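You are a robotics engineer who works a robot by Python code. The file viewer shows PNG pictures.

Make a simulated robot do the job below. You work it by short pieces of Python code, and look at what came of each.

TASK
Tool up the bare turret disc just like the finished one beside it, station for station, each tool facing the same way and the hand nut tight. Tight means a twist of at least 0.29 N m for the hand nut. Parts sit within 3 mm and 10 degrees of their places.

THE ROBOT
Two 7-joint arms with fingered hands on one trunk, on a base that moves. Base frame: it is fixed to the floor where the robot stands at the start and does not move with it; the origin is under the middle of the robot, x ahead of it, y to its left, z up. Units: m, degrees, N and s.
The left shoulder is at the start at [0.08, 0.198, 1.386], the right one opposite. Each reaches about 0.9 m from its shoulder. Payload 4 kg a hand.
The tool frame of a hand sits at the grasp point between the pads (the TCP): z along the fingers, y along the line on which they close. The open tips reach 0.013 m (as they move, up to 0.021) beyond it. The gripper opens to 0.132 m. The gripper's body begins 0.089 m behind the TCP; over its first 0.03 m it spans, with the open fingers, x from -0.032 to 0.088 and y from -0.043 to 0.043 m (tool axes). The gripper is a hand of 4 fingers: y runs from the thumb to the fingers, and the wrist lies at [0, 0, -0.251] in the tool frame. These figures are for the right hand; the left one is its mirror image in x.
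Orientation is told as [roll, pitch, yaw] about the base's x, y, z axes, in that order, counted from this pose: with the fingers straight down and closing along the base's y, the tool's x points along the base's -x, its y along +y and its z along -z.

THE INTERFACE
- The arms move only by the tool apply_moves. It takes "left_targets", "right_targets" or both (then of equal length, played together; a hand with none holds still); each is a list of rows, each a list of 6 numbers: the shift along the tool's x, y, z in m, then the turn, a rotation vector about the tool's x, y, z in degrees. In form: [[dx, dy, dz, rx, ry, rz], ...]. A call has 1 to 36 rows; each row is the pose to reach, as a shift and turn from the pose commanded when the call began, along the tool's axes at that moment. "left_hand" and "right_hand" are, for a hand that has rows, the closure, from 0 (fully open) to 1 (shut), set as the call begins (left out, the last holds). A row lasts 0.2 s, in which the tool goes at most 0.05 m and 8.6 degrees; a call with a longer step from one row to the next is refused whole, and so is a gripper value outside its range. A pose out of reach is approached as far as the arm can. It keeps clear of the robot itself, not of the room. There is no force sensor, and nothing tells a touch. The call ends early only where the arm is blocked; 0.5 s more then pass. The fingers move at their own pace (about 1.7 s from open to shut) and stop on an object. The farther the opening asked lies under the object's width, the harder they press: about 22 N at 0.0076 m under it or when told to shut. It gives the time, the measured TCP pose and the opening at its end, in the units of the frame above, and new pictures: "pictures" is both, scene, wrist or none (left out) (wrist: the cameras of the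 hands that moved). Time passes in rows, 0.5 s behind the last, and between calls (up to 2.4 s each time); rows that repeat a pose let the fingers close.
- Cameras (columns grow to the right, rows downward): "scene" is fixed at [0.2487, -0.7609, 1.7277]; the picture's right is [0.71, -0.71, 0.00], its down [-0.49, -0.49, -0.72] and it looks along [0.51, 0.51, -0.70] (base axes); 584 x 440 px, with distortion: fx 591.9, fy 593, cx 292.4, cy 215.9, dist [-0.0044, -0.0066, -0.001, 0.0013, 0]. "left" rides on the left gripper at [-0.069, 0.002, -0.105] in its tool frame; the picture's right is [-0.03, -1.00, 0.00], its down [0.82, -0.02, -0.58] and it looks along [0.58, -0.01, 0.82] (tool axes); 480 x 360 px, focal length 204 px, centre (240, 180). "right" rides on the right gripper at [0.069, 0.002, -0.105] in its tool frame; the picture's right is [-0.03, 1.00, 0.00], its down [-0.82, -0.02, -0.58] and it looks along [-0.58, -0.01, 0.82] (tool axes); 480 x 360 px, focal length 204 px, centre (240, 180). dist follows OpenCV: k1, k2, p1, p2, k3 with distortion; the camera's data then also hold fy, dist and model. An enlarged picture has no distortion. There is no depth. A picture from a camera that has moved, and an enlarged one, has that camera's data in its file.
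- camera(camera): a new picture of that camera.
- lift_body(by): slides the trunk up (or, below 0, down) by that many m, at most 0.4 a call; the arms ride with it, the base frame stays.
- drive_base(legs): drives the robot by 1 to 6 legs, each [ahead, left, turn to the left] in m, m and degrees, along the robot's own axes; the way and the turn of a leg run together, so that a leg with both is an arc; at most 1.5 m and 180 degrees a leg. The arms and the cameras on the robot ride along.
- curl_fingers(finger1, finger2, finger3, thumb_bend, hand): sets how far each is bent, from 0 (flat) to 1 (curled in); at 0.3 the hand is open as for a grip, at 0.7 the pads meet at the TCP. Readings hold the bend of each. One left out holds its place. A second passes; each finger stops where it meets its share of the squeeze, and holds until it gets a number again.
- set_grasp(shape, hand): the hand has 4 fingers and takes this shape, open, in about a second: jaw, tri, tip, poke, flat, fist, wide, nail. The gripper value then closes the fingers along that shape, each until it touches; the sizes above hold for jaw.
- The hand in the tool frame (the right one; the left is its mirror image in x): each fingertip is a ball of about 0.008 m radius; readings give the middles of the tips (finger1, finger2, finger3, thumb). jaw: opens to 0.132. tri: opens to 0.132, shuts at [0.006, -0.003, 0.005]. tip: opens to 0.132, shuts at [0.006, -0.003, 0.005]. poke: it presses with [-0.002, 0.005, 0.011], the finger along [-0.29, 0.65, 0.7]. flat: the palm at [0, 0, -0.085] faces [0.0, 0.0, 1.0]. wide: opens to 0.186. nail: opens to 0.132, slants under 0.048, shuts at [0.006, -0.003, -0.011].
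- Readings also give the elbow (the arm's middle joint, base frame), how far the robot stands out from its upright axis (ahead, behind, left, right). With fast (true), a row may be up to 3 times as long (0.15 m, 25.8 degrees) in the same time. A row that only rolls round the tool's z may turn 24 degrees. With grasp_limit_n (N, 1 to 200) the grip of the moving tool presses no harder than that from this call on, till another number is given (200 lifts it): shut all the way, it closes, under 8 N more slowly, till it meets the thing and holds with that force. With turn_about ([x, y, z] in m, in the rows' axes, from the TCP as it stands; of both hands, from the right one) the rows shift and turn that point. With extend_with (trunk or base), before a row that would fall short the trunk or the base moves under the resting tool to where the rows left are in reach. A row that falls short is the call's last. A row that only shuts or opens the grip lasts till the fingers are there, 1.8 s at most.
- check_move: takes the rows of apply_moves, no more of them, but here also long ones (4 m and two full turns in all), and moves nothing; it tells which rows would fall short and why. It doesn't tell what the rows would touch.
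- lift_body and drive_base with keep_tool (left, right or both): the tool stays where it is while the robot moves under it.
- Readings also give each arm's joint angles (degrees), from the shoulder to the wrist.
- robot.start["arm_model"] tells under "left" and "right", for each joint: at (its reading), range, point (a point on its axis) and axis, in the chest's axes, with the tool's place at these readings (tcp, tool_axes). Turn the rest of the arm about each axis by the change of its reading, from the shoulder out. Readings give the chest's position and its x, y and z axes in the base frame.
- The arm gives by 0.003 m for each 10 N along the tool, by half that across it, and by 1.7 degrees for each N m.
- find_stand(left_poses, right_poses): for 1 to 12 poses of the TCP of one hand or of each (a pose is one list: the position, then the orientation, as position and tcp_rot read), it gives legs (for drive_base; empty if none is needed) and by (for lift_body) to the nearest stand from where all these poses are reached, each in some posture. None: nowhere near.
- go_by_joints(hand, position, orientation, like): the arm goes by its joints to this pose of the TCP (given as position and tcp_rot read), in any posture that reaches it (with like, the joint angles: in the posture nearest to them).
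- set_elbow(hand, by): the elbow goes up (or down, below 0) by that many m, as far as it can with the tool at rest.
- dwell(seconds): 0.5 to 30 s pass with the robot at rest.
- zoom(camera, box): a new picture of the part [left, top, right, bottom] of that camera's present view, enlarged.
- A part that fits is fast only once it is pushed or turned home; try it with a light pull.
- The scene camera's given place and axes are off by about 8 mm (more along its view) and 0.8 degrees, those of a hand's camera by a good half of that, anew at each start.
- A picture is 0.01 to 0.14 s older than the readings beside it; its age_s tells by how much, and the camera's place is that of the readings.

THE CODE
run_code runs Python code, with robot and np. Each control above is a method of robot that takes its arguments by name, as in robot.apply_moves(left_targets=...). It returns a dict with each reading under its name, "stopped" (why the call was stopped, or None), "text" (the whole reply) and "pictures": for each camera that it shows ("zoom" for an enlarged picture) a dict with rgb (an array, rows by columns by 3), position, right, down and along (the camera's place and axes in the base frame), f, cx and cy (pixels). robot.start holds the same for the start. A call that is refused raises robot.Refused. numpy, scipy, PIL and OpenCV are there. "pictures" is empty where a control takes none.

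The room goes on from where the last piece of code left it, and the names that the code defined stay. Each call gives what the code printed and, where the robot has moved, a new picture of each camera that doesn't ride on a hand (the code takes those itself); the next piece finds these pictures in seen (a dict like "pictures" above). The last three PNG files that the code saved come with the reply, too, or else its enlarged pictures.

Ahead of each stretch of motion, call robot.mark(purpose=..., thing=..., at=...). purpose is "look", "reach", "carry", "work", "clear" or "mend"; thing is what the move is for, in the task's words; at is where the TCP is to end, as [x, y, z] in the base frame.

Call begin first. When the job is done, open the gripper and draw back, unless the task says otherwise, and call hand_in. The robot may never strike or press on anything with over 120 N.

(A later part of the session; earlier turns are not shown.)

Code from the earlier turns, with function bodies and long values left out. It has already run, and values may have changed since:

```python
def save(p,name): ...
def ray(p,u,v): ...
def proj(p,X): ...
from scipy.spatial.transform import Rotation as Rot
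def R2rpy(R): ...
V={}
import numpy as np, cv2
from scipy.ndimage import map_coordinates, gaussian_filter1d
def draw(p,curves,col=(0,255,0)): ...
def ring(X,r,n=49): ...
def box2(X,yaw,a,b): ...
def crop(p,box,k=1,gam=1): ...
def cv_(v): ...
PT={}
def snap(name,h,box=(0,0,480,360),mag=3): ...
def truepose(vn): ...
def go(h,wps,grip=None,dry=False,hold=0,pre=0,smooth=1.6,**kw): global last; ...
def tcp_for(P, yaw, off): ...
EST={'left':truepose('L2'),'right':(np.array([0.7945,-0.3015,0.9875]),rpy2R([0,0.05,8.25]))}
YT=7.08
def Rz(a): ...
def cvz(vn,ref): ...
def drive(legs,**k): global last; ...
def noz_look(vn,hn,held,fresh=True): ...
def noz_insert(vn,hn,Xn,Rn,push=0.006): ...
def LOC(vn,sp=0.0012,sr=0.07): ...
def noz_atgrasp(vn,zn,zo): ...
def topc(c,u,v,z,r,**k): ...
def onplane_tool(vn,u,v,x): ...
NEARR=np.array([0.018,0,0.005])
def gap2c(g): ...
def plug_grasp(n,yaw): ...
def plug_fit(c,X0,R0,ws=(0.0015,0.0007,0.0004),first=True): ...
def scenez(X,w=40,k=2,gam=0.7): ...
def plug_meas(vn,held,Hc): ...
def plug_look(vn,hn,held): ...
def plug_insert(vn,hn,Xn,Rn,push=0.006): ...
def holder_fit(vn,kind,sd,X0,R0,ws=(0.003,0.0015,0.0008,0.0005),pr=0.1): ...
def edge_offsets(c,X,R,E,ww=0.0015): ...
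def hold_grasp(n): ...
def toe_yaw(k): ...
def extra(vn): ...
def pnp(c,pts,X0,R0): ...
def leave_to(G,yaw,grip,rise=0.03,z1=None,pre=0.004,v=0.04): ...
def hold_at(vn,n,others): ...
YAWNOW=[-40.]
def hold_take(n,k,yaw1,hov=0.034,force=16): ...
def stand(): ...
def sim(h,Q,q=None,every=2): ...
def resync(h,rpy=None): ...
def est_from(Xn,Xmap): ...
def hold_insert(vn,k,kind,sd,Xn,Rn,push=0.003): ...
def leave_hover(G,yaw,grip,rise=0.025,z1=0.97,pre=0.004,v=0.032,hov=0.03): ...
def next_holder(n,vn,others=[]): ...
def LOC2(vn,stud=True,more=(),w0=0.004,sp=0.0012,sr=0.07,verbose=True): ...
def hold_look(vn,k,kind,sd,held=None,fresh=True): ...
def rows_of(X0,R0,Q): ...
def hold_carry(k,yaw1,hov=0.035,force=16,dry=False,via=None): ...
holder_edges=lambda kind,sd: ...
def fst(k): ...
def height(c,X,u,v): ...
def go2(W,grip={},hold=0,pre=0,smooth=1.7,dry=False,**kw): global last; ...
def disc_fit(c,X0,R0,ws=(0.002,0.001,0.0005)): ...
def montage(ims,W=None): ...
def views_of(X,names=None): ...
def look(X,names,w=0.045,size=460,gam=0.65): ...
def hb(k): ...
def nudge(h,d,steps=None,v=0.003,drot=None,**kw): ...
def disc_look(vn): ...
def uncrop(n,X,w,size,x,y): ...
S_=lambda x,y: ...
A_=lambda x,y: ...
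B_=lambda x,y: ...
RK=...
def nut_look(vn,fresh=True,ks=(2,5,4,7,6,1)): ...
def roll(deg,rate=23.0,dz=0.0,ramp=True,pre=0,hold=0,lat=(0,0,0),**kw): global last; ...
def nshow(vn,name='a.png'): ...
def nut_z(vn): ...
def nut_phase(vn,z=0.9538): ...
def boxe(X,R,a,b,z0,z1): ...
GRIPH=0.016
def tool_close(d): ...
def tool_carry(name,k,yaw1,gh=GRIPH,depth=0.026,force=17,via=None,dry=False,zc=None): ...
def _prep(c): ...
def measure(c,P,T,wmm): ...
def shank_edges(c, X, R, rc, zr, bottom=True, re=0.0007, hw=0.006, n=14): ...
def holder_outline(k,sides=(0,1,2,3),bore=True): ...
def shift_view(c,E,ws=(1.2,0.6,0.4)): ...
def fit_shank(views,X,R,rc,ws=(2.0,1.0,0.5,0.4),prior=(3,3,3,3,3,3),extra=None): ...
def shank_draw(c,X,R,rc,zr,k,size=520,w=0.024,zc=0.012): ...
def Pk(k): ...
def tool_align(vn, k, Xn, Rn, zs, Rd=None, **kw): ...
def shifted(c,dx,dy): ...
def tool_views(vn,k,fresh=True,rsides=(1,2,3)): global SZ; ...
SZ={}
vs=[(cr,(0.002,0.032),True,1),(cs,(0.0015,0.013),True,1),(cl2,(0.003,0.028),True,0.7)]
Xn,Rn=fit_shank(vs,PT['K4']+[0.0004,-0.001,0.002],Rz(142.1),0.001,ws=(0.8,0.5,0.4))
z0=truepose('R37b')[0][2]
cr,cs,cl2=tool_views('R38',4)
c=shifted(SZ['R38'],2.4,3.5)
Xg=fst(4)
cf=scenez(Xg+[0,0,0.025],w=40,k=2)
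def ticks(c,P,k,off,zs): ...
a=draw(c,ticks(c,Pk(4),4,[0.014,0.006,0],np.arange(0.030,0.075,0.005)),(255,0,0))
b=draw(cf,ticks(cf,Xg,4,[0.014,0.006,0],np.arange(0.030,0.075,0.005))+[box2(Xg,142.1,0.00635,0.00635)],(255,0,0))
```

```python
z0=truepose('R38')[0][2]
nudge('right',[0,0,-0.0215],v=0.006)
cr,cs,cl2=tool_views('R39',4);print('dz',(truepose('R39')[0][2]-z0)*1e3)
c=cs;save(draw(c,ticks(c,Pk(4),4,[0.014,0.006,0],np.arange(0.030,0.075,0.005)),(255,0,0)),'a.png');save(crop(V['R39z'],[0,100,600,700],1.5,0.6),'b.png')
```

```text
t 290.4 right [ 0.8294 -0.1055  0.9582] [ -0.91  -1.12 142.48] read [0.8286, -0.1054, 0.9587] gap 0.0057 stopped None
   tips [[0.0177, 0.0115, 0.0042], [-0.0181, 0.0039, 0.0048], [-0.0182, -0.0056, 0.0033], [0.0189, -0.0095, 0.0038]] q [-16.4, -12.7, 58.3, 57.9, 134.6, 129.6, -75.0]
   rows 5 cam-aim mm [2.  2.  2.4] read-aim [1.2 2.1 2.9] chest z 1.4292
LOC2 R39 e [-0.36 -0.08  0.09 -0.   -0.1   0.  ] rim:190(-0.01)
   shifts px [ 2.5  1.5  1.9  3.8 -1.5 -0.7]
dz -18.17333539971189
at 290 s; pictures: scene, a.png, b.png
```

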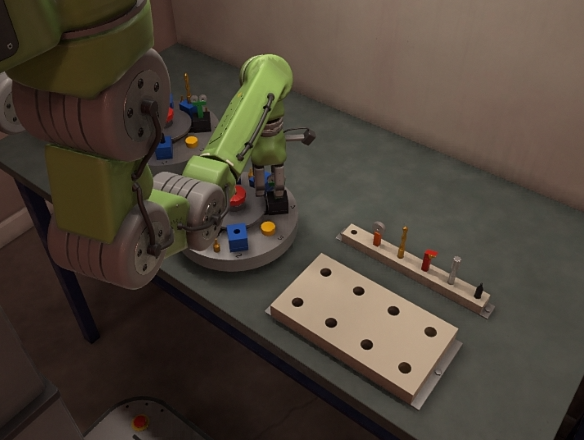

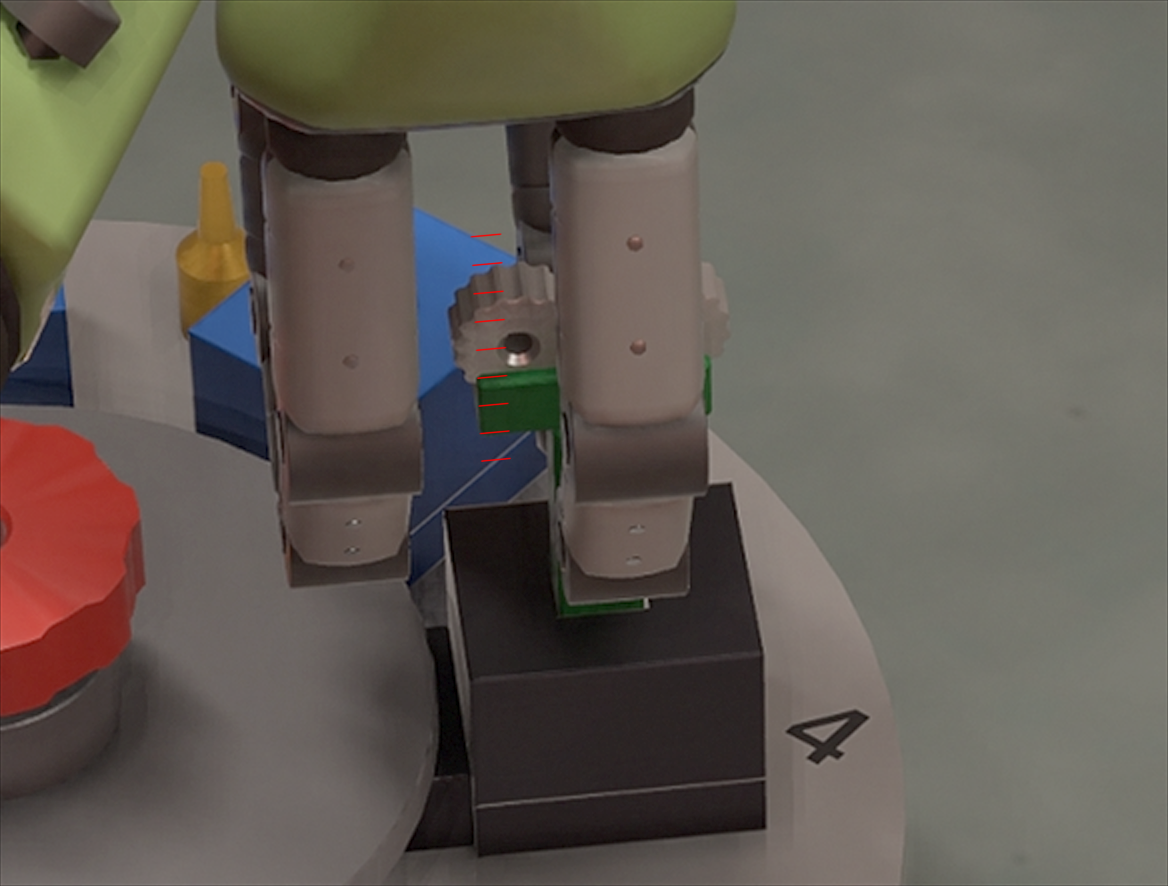

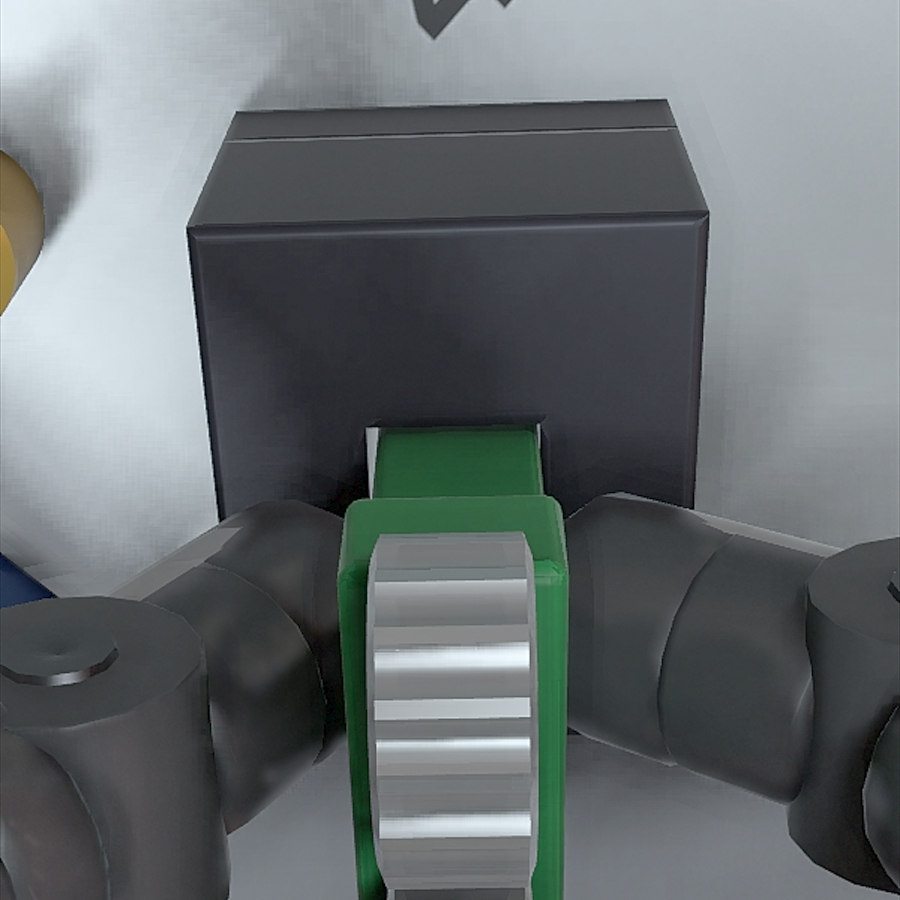

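```python
def tool_next(name,key,gh=GRIPH,rise=0.05,z1=1.02,via=(),gap=0.032,yaw=97.08,ztop=0.93,dry=False):
    X0,R0_=EST['right'];e0=R2rpy(R0_);y0=YAWNOW[0];e0[2]=y0+((e0[2]-y0+180)%360-180)
    G=tcp_for(RK[key]+[0,0,gh],yaw,NEARR)
    if not dry: robot.mark(purpose='reach',thing=name,at=list(map(float,G)))
    Gc=G-np.array(BIAS)
    first=np.array(via[0]) if len(via) else G;lastv=np.array(via[-1]) if len(via) else X0
    u=(first-X0)*[1,1,0];u/=np.linalg.norm(u);w=(G-lastv)*[1,1,0];w/=np.linalg.norm(w)
    a=X0+[0,0,rise];b=X0+0.025*u;b[2]=z1;h=Gc.copy();h[2]=ztop+0.014;c_=Gc-0.025*w;c_[2]=max(h[2]+0.022,0.975)
    P=[b]+[np.array(v) for v in via]+[c_]
    L=np.cumsum([np.linalg.norm(p-q) for p,q in zip(P,[a]+P[:-1])]);f=L/L[-1]*0.97
    W=[(X0+[0,0,0.004],e0,0.002),(a,[e0[0]*0.4,e0[1]*0.4,e0[2]],0.02)]+[(p,y0+g*(yaw-y0),0.033,8.4) for p,g in zip(P,f)]+[(h,yaw,0.024),(Gc+[0,0,0.012],yaw,0.018),(Gc,yaw,0.008)]
    r=go('right',W,grip=gap2c(gap),smooth=1.6,dry=dry)
    if not dry: YAWNOW[0]=yaw
    return r if dry else G
BIAS=np.array([0.0005,0.0015,-0.001])
Q=tool_next('orange roller tool','orange',dry=True);print(Q.round(3))
G=tool_next('orange roller tool','orange')
def rack_look(vn,key,G,rnd=False):
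    snap(vn,'right',(0,0,480,330),3);snap(vn+'z','right',(190,60,290,200),6);LOC2(vn,stud=False)
    X,R=truepose(vn);print('tcp-G',((X-G)*1e3).round(2),R2rpy(R).round(2))
    c=cvz(vn+'z',vn);P=RK[key];ev_=Rz(YT)[:,1];eu_=Rz(YT)[:,0]
    cur=([ring(P,0.006),ring(P,0.0068),ring(P+[0,0,0.020],0.006)] if rnd else boxe(P,Rz(YT),0.006,0.006,0,0.034))+[np.array([P+s*0.018*eu_-0.04*ev_,P+s*0.018*eu_+0.04*ev_]) for s in(-1,1)]+[ring(P+0.055*ev_,0.0068)]
    save(draw(crop(c,[0,150,600,840],1.5,0.6),cur),'a.png');save(crop(V[vn],[0,0,1440,990],0.8,0.7),'b.png')
    return X,R
X,R=rack_look('R40','orange',G)
```

```text
18 rows every row is in reach
right fingertips at the last pose, as now bent (base frame): [[0.924, -0.311, 0.883], [0.927, -0.275, 0.883], [0.937, -0.273, 0.883], [0.945, -0.31, 0.883]]
[[  0.827  -0.107   0.956  -0.954  -1.097 142.508]
 [  0.827  -0.107   0.958  -0.954  -1.097 142.508]
 [  0.827  -0.107   0.965  -0.885  -1.017 142.508]
 [  0.827  -0.107   0.982  -0.679  -0.781 142.508]
 [  0.829  -0.11    1.001  -0.417  -0.479 141.666]
 [  0.838  -0.127   1.014  -0.12   -0.137 136.799]
 [  0.853  -0.153   1.013   0.      0.    129.632]
 [  0.868  -0.179   1.004   0.      0.    122.579]
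 [  0.883  -0.206   0.996   0.      0.    115.526]
 [  0.899  -0.233   0.987   0.      0.    108.474]
 [  0.913  -0.259   0.978   0.      0.    101.754]
 [  0.924  -0.279   0.964   0.      0.     98.113]
 [  0.93   -0.29    0.947   0.      0.     97.305]
 [  0.933  -0.293   0.929   0.      0.     97.08 ]
 [  0.933  -0.293   0.912   0.      0.     97.08 ]
 [  0.933  -0.293   0.898   0.      0.     97.08 ]
 [  0.933  -0.293   0.891   0.      0.     97.08 ]
 [  0.933  -0.293   0.888   0.      0.     97.08 ]]
t 295.4 right [ 0.9337 -0.2938  0.8879] [ 0.23 -0.05 96.92] read [0.9322, -0.2938, 0.8868] gap 0.0334 stopped None
   tips [[0.0175, 0.0241, 0.0055], [-0.0188, 0.0232, 0.0045], [-0.018, -0.0247, 0.0049], [0.0191, -0.0241, 0.0047]] q [9.0, 10.8, 34.1, 45.8, 144.1, 110.5, -44.3]
   rows 18 cam-aim mm [ 1.2 -0.6 -0.1] read-aim [-0.4 -0.6 -1.2] chest z 1.4311
LOC2 R40 e [-1.    0.8  -0.96  0.01 -0.02  0.  ] rim:98(0.03)
tcp-G [-0.32 -1.3  -0.11] [ 0.21 -0.05 96.93]
at 295 s; pictures: scene, a.png, b.png
```

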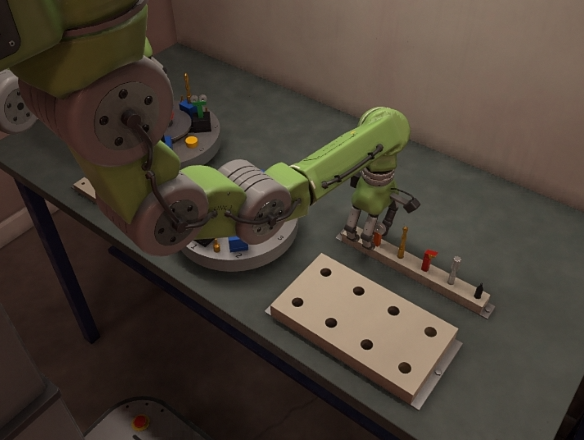

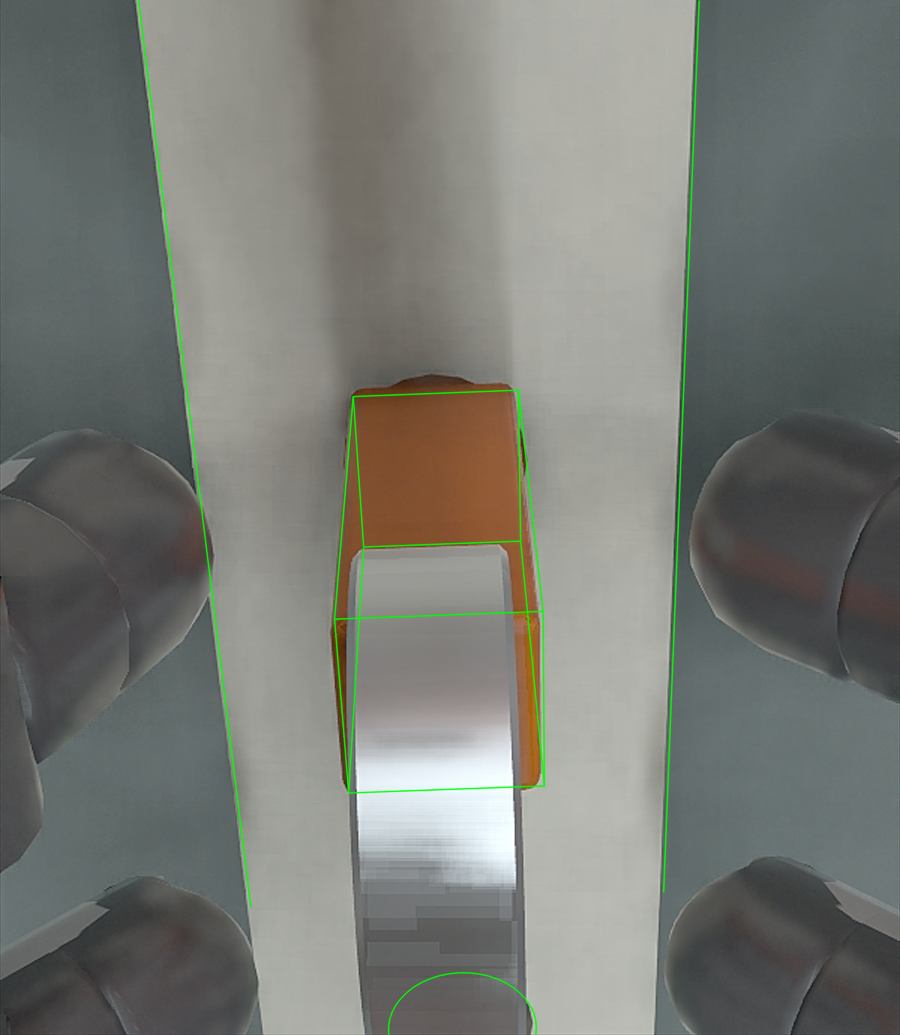

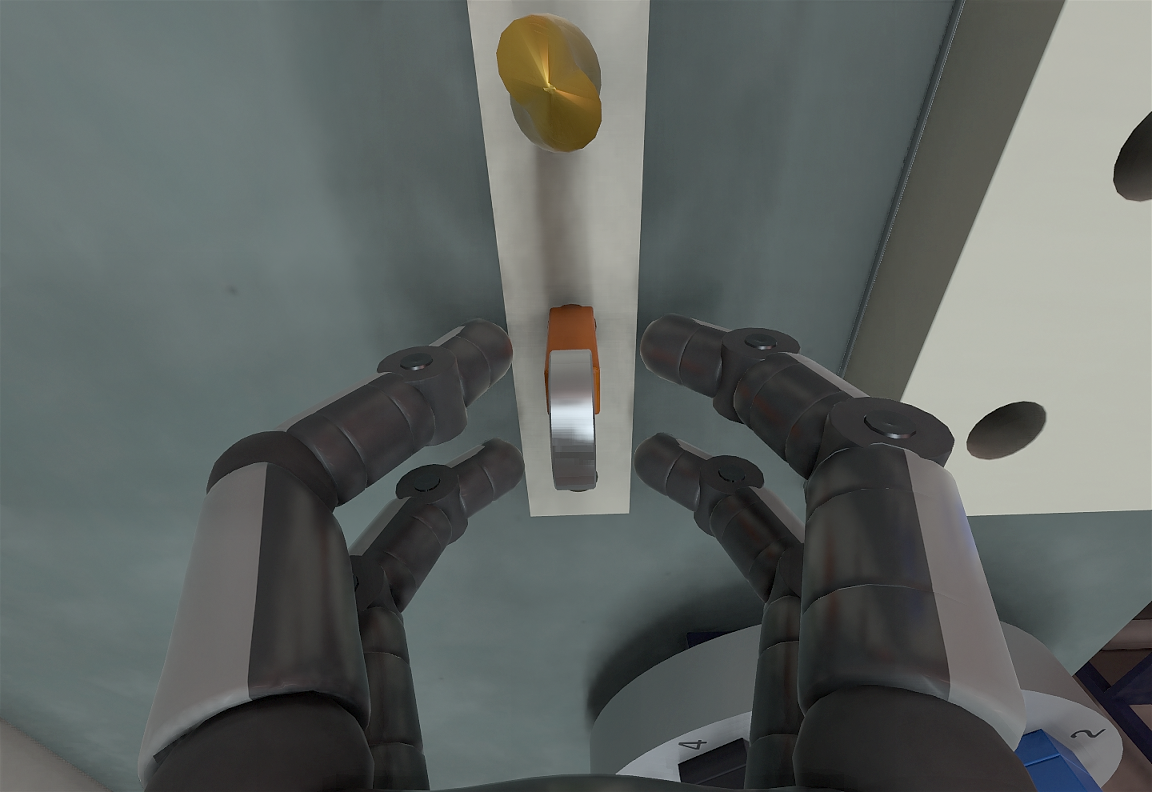

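```python
snap('R40d','right',(180,0,280,90),6)
def tool_carry(name,k,yaw1,gh=GRIPH,depth=0.024,force=18,via=None,dry=False,zc=None,clear=0.007,pre=1):
    G=EST['right'][0].copy();yaw0=YAWNOW[0];P_=Pk(k)
    T=tcp_for(P_+[0,0,gh+depth+clear],yaw1,NEARR)-BIAS*[1,1,0]
    if not dry: robot.mark(purpose='carry',thing='%s to station %d'%(name,k),at=list(map(float,tcp_for(P_+[0,0,gh],yaw1,NEARR))))
    first=T if via is None else np.array(via[0]);lastv=G if via is None else np.array(via[-1])
    u=(first-G)*[1,1,0];u/=np.linalg.norm(u);w=(T-lastv)*[1,1,0];w/=np.linalg.norm(w)
    zc=zc or T[2]+0.014
    a=G+[0,0,0.032];b=G+0.012*u;b[2]=min(zc-0.035,0.975);b2=G+0.06*u;b2[2]=min(zc-0.004,1.02);c_=T-0.02*w;c_[2]=min(zc,T[2]+0.035)
    P=[b,b2]+[np.array(v) for v in (via or [])]+[c_]
    L=np.cumsum([np.linalg.norm(p-q) for p,q in zip(P,[a]+P[:-1])]);f=L/L[-1]*0.96
    W=[(a,yaw0,0.012)]+[(p,yaw0+g*(yaw1-yaw0),0.033,8.4) for p,g in zip(P,f)]+[(T+[0,0,0.008],yaw1,0.018),(T,yaw1,0.008)]
    r=go('right',W,smooth=1.6,pre=pre,grip=1,grasp_limit_n=force,dry=dry)
    if not dry: YAWNOW[0]=yaw1
    return r
tool_close(0.0009*Rz(YT)[:,0]+0.0009*Rz(YT)[:,1])
snap('R41z','right',(190,60,290,200),6)
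via=[(0.865,-0.165,1.058),(0.812,-0.06,1.058)]
Q=tool_carry('orange roller tool',7,97.1,via=via,zc=1.058,dry=True);print(Q.round(3))
tool_carry('orange roller tool',7,97.1,via=via,zc=1.058)
cr,cs,cl2=tool_views('R42',7)
save(crop(V['R42z'],[0,100,600,700],1.5,0.6),'a.png');save(cs,'b.png');save(crop(cl2,[0,0,480,420],2,0.6),'c.png')
```

```text
t 296.7 right [ 0.9356 -0.2924  0.8867] [ 0.2   0.06 97.04] read [0.9334, -0.2908, 0.887] gap 0.0089 stopped None
   tips [[0.0178, 0.0135, 0.0049], [-0.0183, 0.0118, 0.0053], [-0.018, -0.0117, 0.0045], [0.0191, -0.0122, 0.0046]] q [8.8, 11.1, 33.9, 45.6, 144.2, 110.4, -44.1]
   rows 4 cam-aim mm [ 2.2 -0.2 -1.3] read-aim [ 0.1  1.4 -1. ] chest z 1.4311
22 rows every row is in reach
right fingertips at the last pose, as now bent (base frame): [[0.748, 0.023, 0.98], [0.746, 0.059, 0.98], [0.77, 0.062, 0.98], [0.774, 0.025, 0.98]]
[[ 0.933 -0.292  0.888  0.     0.    97.08 ]
 [ 0.933 -0.292  0.892  0.     0.    97.08 ]
 [ 0.933 -0.292  0.902  0.     0.    97.08 ]
 [ 0.933 -0.292  0.914  0.     0.    97.08 ]
 [ 0.932 -0.289  0.934  0.     0.    97.081]
 [ 0.928 -0.283  0.964  0.     0.    97.082]
 [ 0.92  -0.268  0.989  0.     0.    97.083]
 [ 0.909 -0.248  1.01   0.     0.    97.085]
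 [ 0.897 -0.224  1.027  0.     0.    97.086]
 [ 0.883 -0.199  1.041  0.     0.    97.088]
 [ 0.87  -0.173  1.053  0.     0.    97.089]
 [ 0.855 -0.146  1.058  0.     0.    97.09 ]
 [ 0.841 -0.118  1.058  0.     0.    97.092]
 [ 0.827 -0.089  1.058  0.     0.    97.093]
 [ 0.813 -0.061  1.056  0.     0.    97.095]
 [ 0.799 -0.035  1.047  0.     0.    97.096]
 [ 0.786 -0.008  1.035  0.     0.    97.097]
 [ 0.773  0.016  1.023  0.     0.    97.099]
 [ 0.765  0.031  1.01   0.     0.    97.1  ]
 [ 0.761  0.039  0.997  0.     0.    97.1  ]
 [ 0.76   0.041  0.988  0.     0.    97.1  ]
 [ 0.76   0.041  0.986  0.     0.    97.1  ]]
t 302.2 right [0.7609 0.0426 0.9845] [ 0.22 -0.05 97.02] read [0.7601, 0.0425, 0.9846] gap 0.0047 stopped None
   tips [[0.0181, 0.0112, 0.0046], [-0.0178, 0.005, 0.0047], [-0.0187, -0.0044, 0.0036], [0.0179, -0.0103, 0.0036]] q [-38.8, -2.1, 50.7, 58.6, 128.4, 136.8, -12.4]
   rows 22 cam-aim mm [ 0.9  1.2 -1.3] read-aim [ 0.1  1.1 -1.2] chest z 1.4336
LOC2 R42 e [-0.54  0.9  -0.16  0.    0.   -0.  ] rim:115(-0.00)
   shifts px [-2.1  4.2 -0.2  0.8  1.1  4. ]
at 302 s; pictures: scene, a.png, b.png, c.png
```

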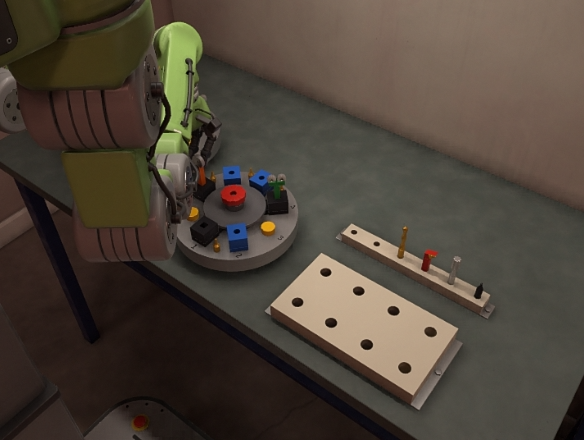

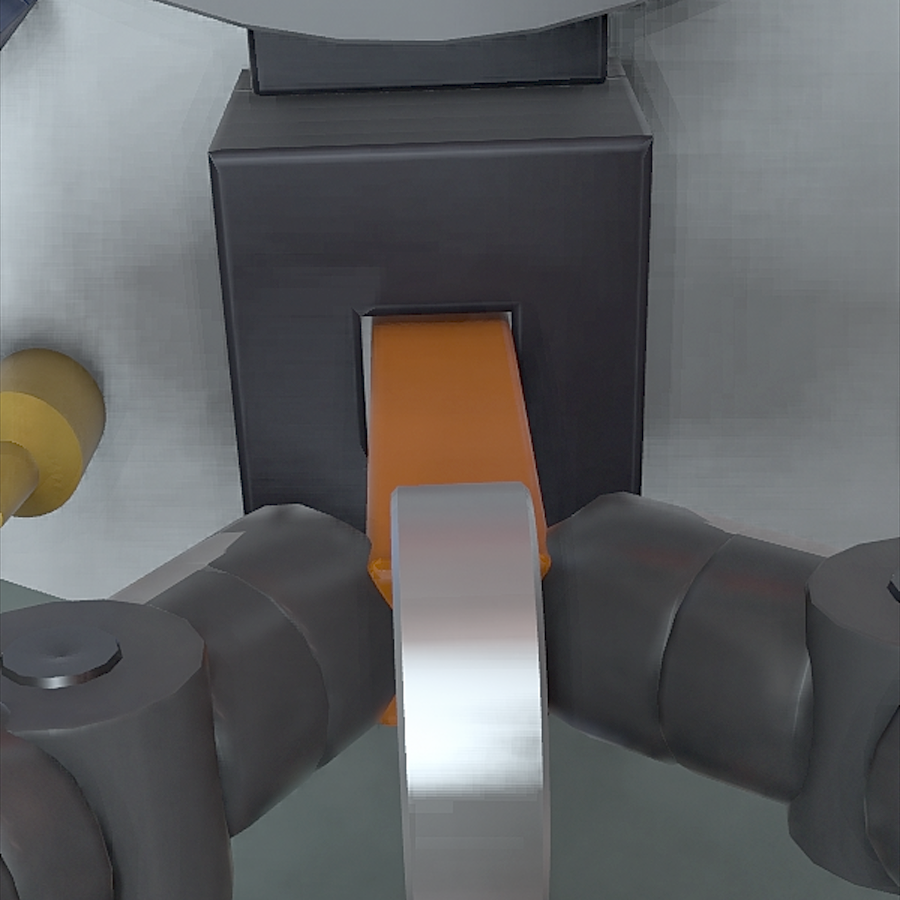

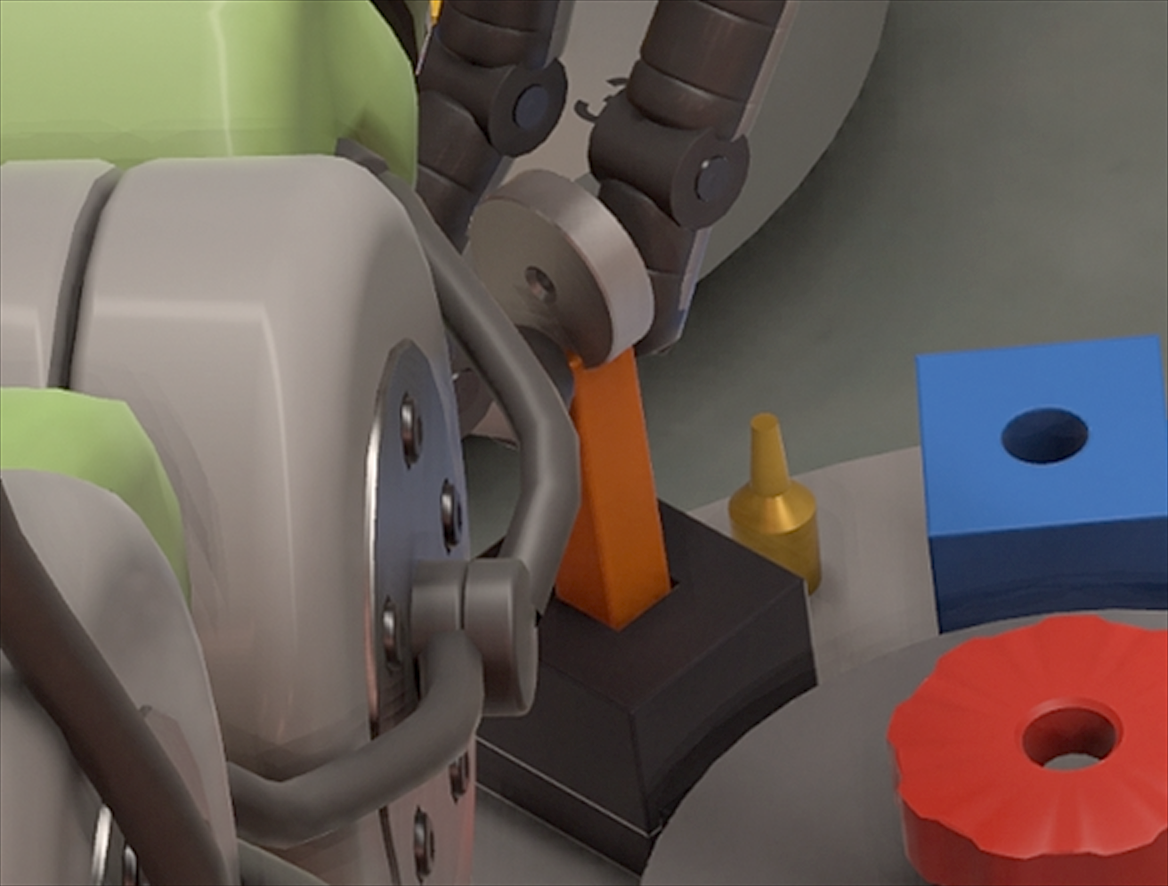

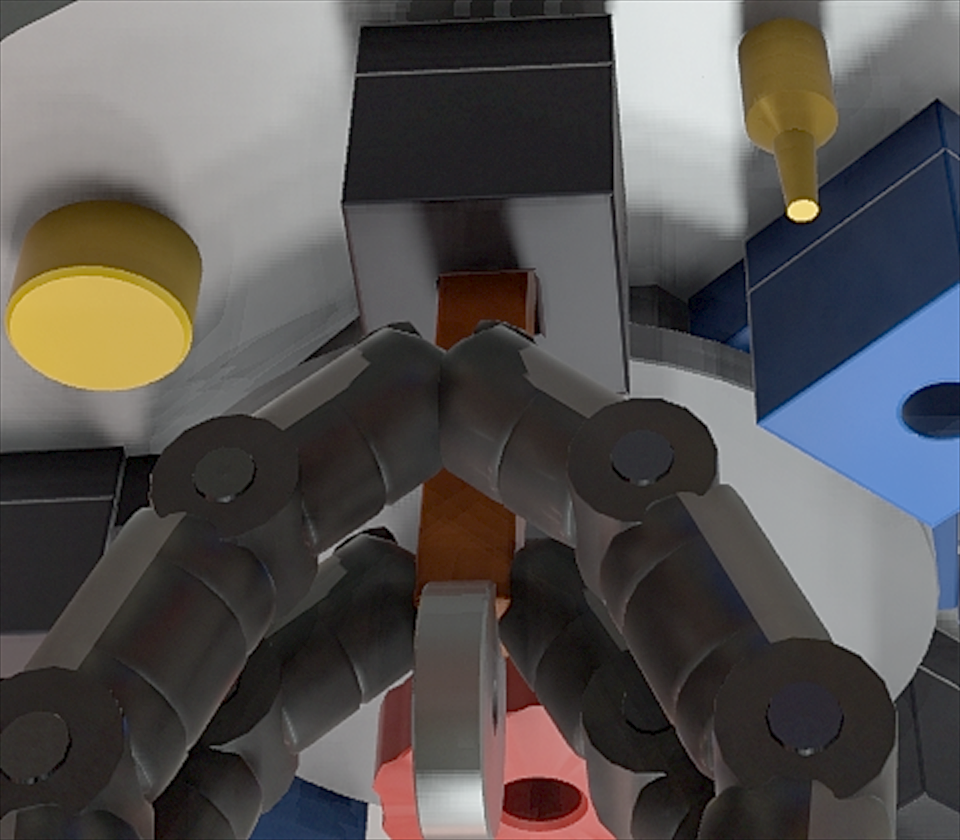

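```python
X,R=truepose('R42');print(X,R2rpy(R))
cs=shifted(SZ['R42'],2.4,3.5)
eu_=Rz(YT)[:,0];ev_=Rz(YT)[:,1]
o,d=ray(cs,541,283);P0=Pk(7)-0.005*eu_;t=((P0-o)@eu_)/(d@eu_);H=o+t*d;print('hub',H,((H-Pk(7))@ev_)*1e3)
Xo=fst(7);Xo[2]=0.9338
cS=cv_('S');c2,u,v=uncrop('S',np.r_[fst(7)[:2],0.965],0.045,460,1131-928,181);o,d=ray(c2,u,v);t=((Xo-0.004*eu_-o)@eu_)/(d@eu_);H2=o+t*d;print('finished hub',H2,((H2-Xo)@ev_)*1e3)
cr=cvz('R42z','R42')
vs=[(cr,(0.010,0.048),False,1),(cs,(0.015,0.040),False,1),(cl2,(0.030,0.052),False,0.7)]
Xn,Rn=fit_shank(vs[:1]+vs[2:],Pk(7)+[0,0,-0.005],Rz(97.1)@Rot.from_rotvec(np.radians([-2,0,0])).as_matrix(),0.001,ws=(1.5,0.8,0.5),prior=(1,1,0.1,3,1,1))
print((Xn-Pk(7))*1e3,np.degrees(Rot.from_matrix(Rz(97.1).T@Rn).as_rotvec()))
bx=boxe(Xn,Rn,0.006,0.006,0.005,0.058)
save(draw(crop(cr,[0,100,600,700],1.5,0.6),bx),'a.png');save(draw(crop(cs,[400,100,900,750],1.5,1),bx+[box2(Pk(7),97.1,0.00635,0.00635)]),'b.png');save(draw(crop(cl2,[0,0,480,420],2,0.6),bx),'c.png')
```

```text
[0.7604 0.0435 0.9843] [ 0.2252 -0.0531 97.014 ]
hub [0.7577 0.0253 0.9935] 0.9297014762596477
finished hub [0.8286 0.3556 0.9785] -0.15945415752097095
   res [(13, 0.02), (8, -0.04), (4, -0.15), (8, 0.03)]
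[ 0.8995 -2.3519 -4.9995] [-1.626   3.6687 -3.015 ]
at 302 s; pictures: a.png, b.png, c.png
```

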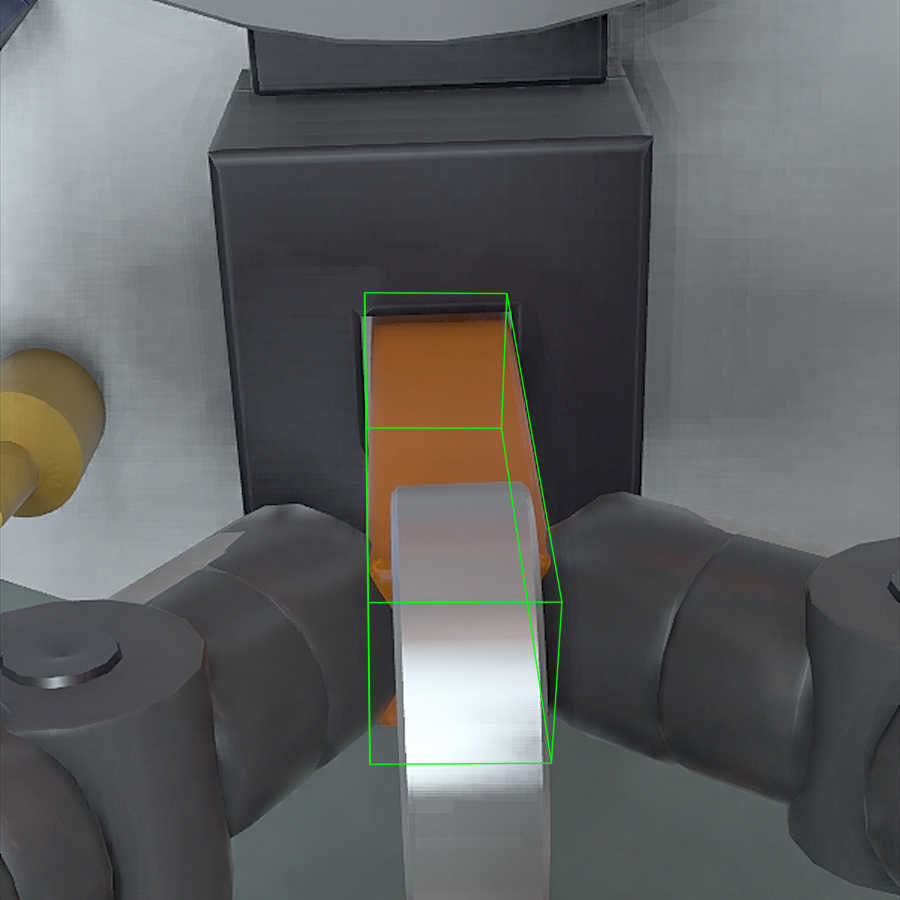

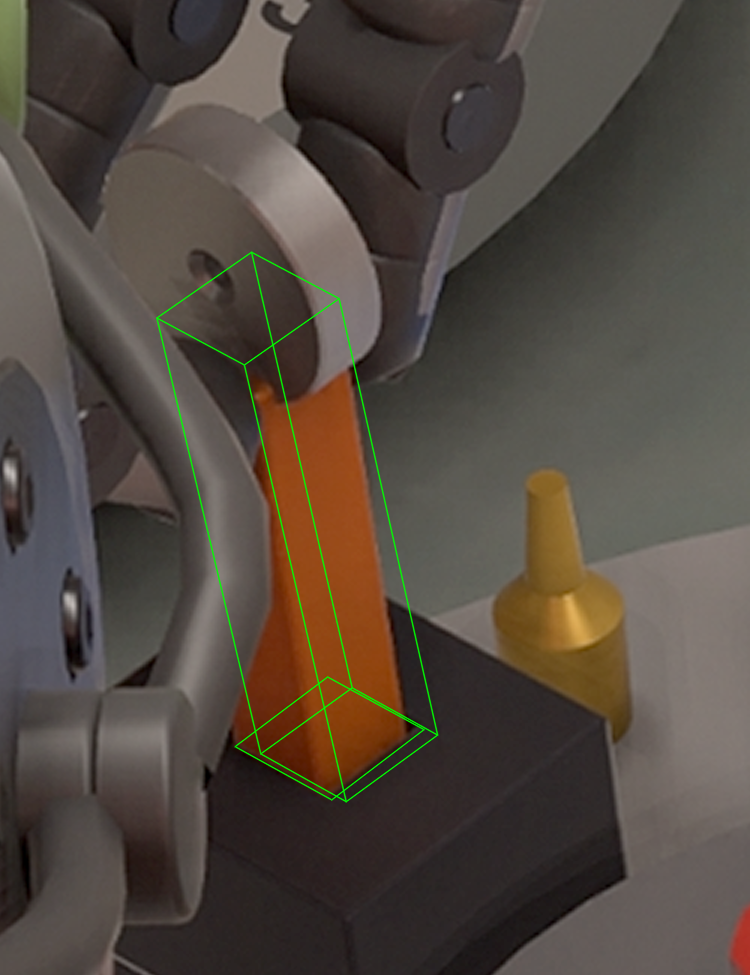

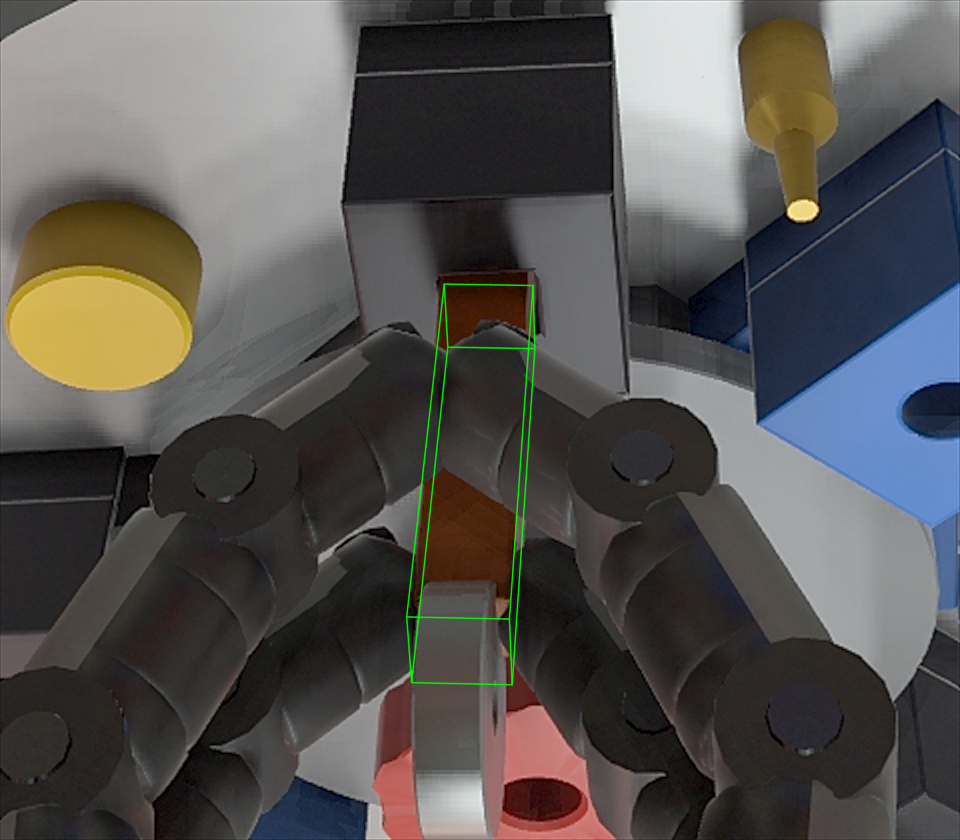

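```python
robot.mark(purpose='work',thing='orange roller tool (push home in its holder)',at=[0.7604,0.0435,0.968])
z0=truepose('R42')[0][2]
nudge('right',0.0008*eu_+[0,0,-0.0205],steps=[0.0008*eu_+[0,0,-0.002]],v=0.005)
cr,cs,cl2=tool_views('R43',7);print('dz',(truepose('R43')[0][2]-z0)*1e3)
cs=shifted(SZ['R43'],2.4,3.5)
save(draw(cs,[ring(Pk(7)-0.004*eu_+[0,0,0.9785-0.9338],0.0005)],(255,0,0)),'b.png');save(montage([crop(V[n],[100,100,500,800],1.3,0.6)['rgb'] for n in ('R41z','R42z','R43z')]),'a.png')
```

```text
t 303.7 right [0.7623 0.0421 0.968 ] [ 0.    0.08 97.03] read [0.7604, 0.0426, 0.9676] gap 0.0054 stopped None
   tips [[0.0181, 0.0112, 0.0046], [-0.0178, 0.005, 0.0047], [-0.0187, -0.0044, 0.0036], [0.0179, -0.0103, 0.0036]] q [-38.7, -1.1, 47.3, 58.9, 130.9, 133.0, -9.9]
   rows 5 cam-aim mm [1.5 0.6 2.7] read-aim [-0.4  1.1  2.3] chest z 1.4337
LOC2 R43 e [-1.16  1.18 -0.4   0.01  0.   -0.  ] rim:89(-0.01)
   shifts px [-2.4  2.1  0.   0.9 -0.9  2.7]
dz -16.685714871733758
at 304 s; pictures: scene, b.png, a.png
```

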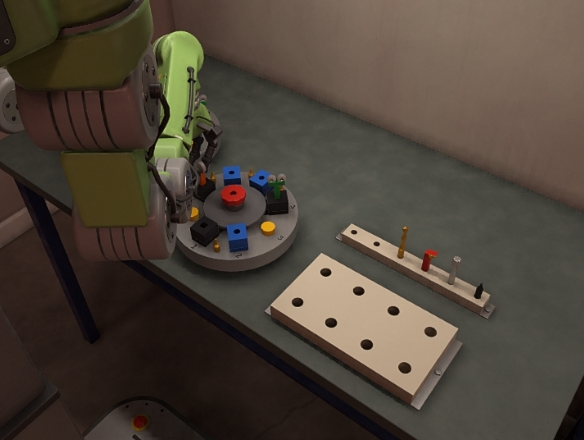

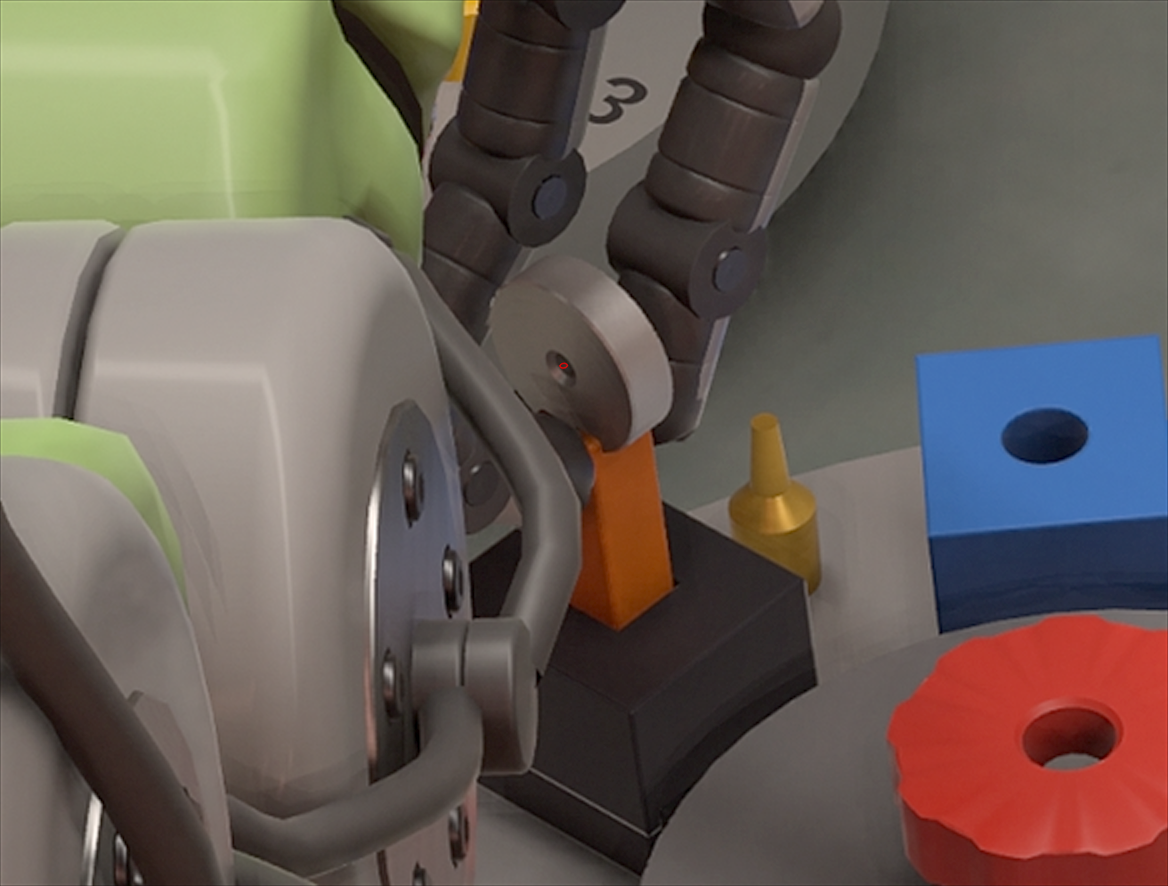

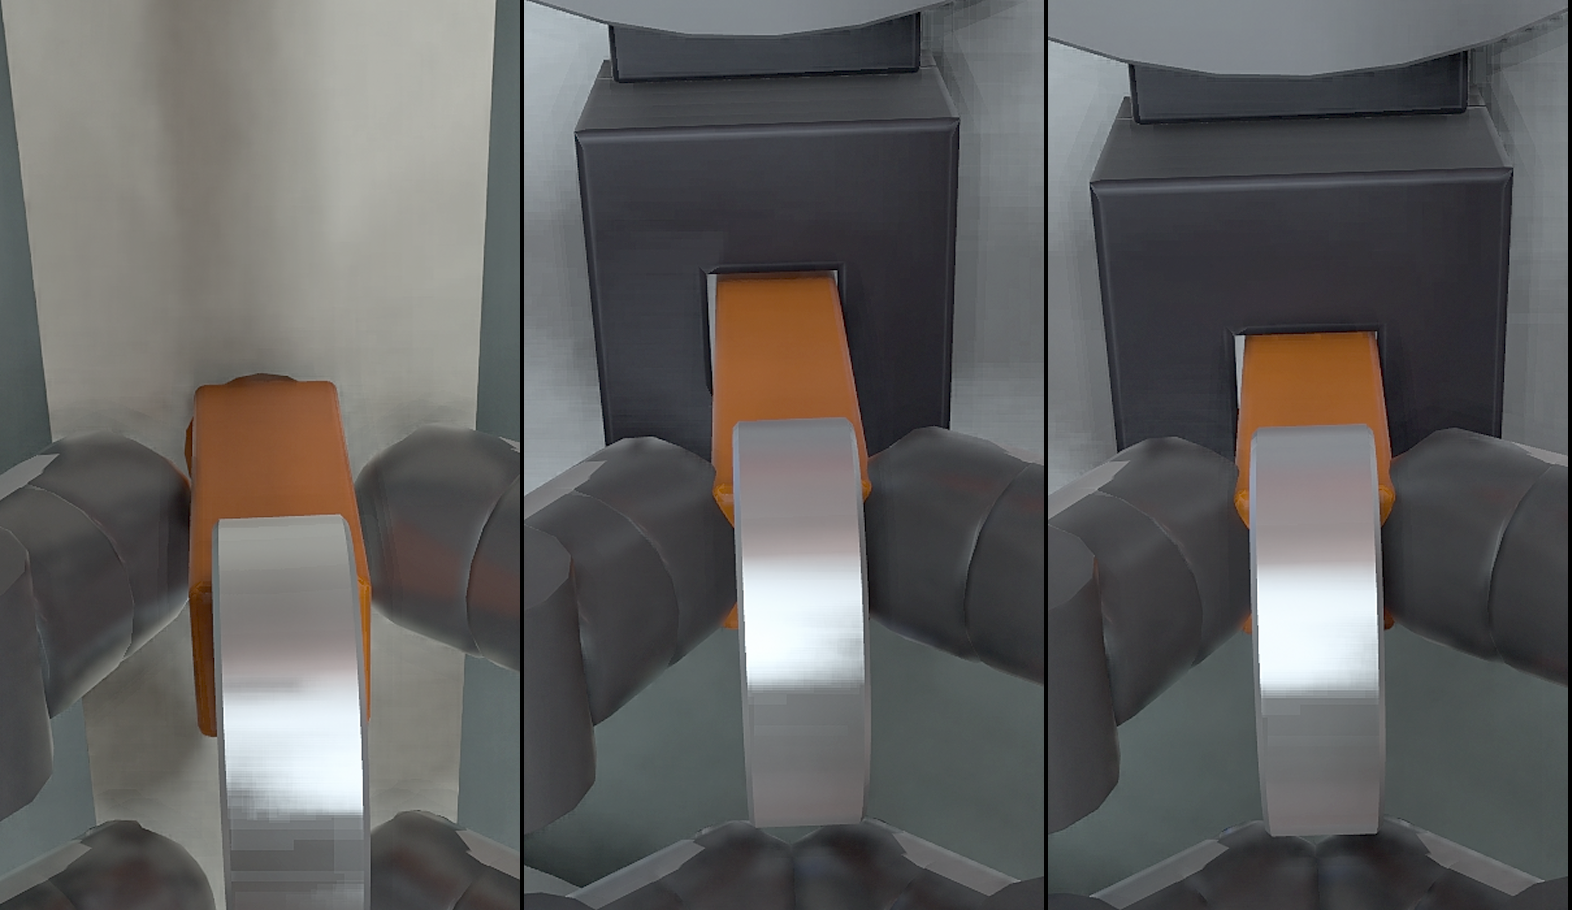

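```python
def topview(c,P,w=0.012,size=500,gam=0.6):
    g=np.linspace(-w,w,size);xx,yy=np.meshgrid(g,-g);Q=np.c_[P[0]+xx.ravel(),P[1]+yy.ravel(),np.full(xx.size,P[2])]
    uv=proj(c,Q);im=np.stack([map_coordinates(c['rgb'][...,k].astype(float),[uv[:,1],uv[:,0]],order=1) for k in range(3)],-1).reshape(size,size,3)
    im=(255*(im/255)**gam).astype(np.uint8).copy();cv2.drawMarker(im,(size//2,size//2),(255,0,0),cv2.MARKER_CROSS,14,1);return im
a=topview(cvz('R40d','R40'),RK['drill']+[0,0,0.079]);b=topview(cvz('L28z','L28'),np.r_[fst(5)[:2],1.0125])
c_=topview(cv_('R22'),RK['reamer']+[0,0,0.0665],0.014);d=topview(cvz('L28z','L28'),np.r_[fst(6)[:2],1.000],0.014)
save(np.vstack([montage([a,b]),montage([c_,d])]),'a.png')
Xd=np.r_[fst(5)[:2],0.975];print([(round(float(a),1),*b) for a,*b in views_of(Xd)])
```

```text
[(7.0, 'L28z', 646, 431, -113, 76), (3.9, 'L47f', 1379, 187, 178, 47), (3.9, 'L46', 1369, 191, 178, 47), (3.5, 'L28', 863, 215, -113, 76), (3.1, 'L23', 752, 390, -163, 68), (2.5, 'S', 795, 169, -124, 32), (2.3, 'R42', 277, 940, -118, 18)]
at 304 s; pictures: a.png
```

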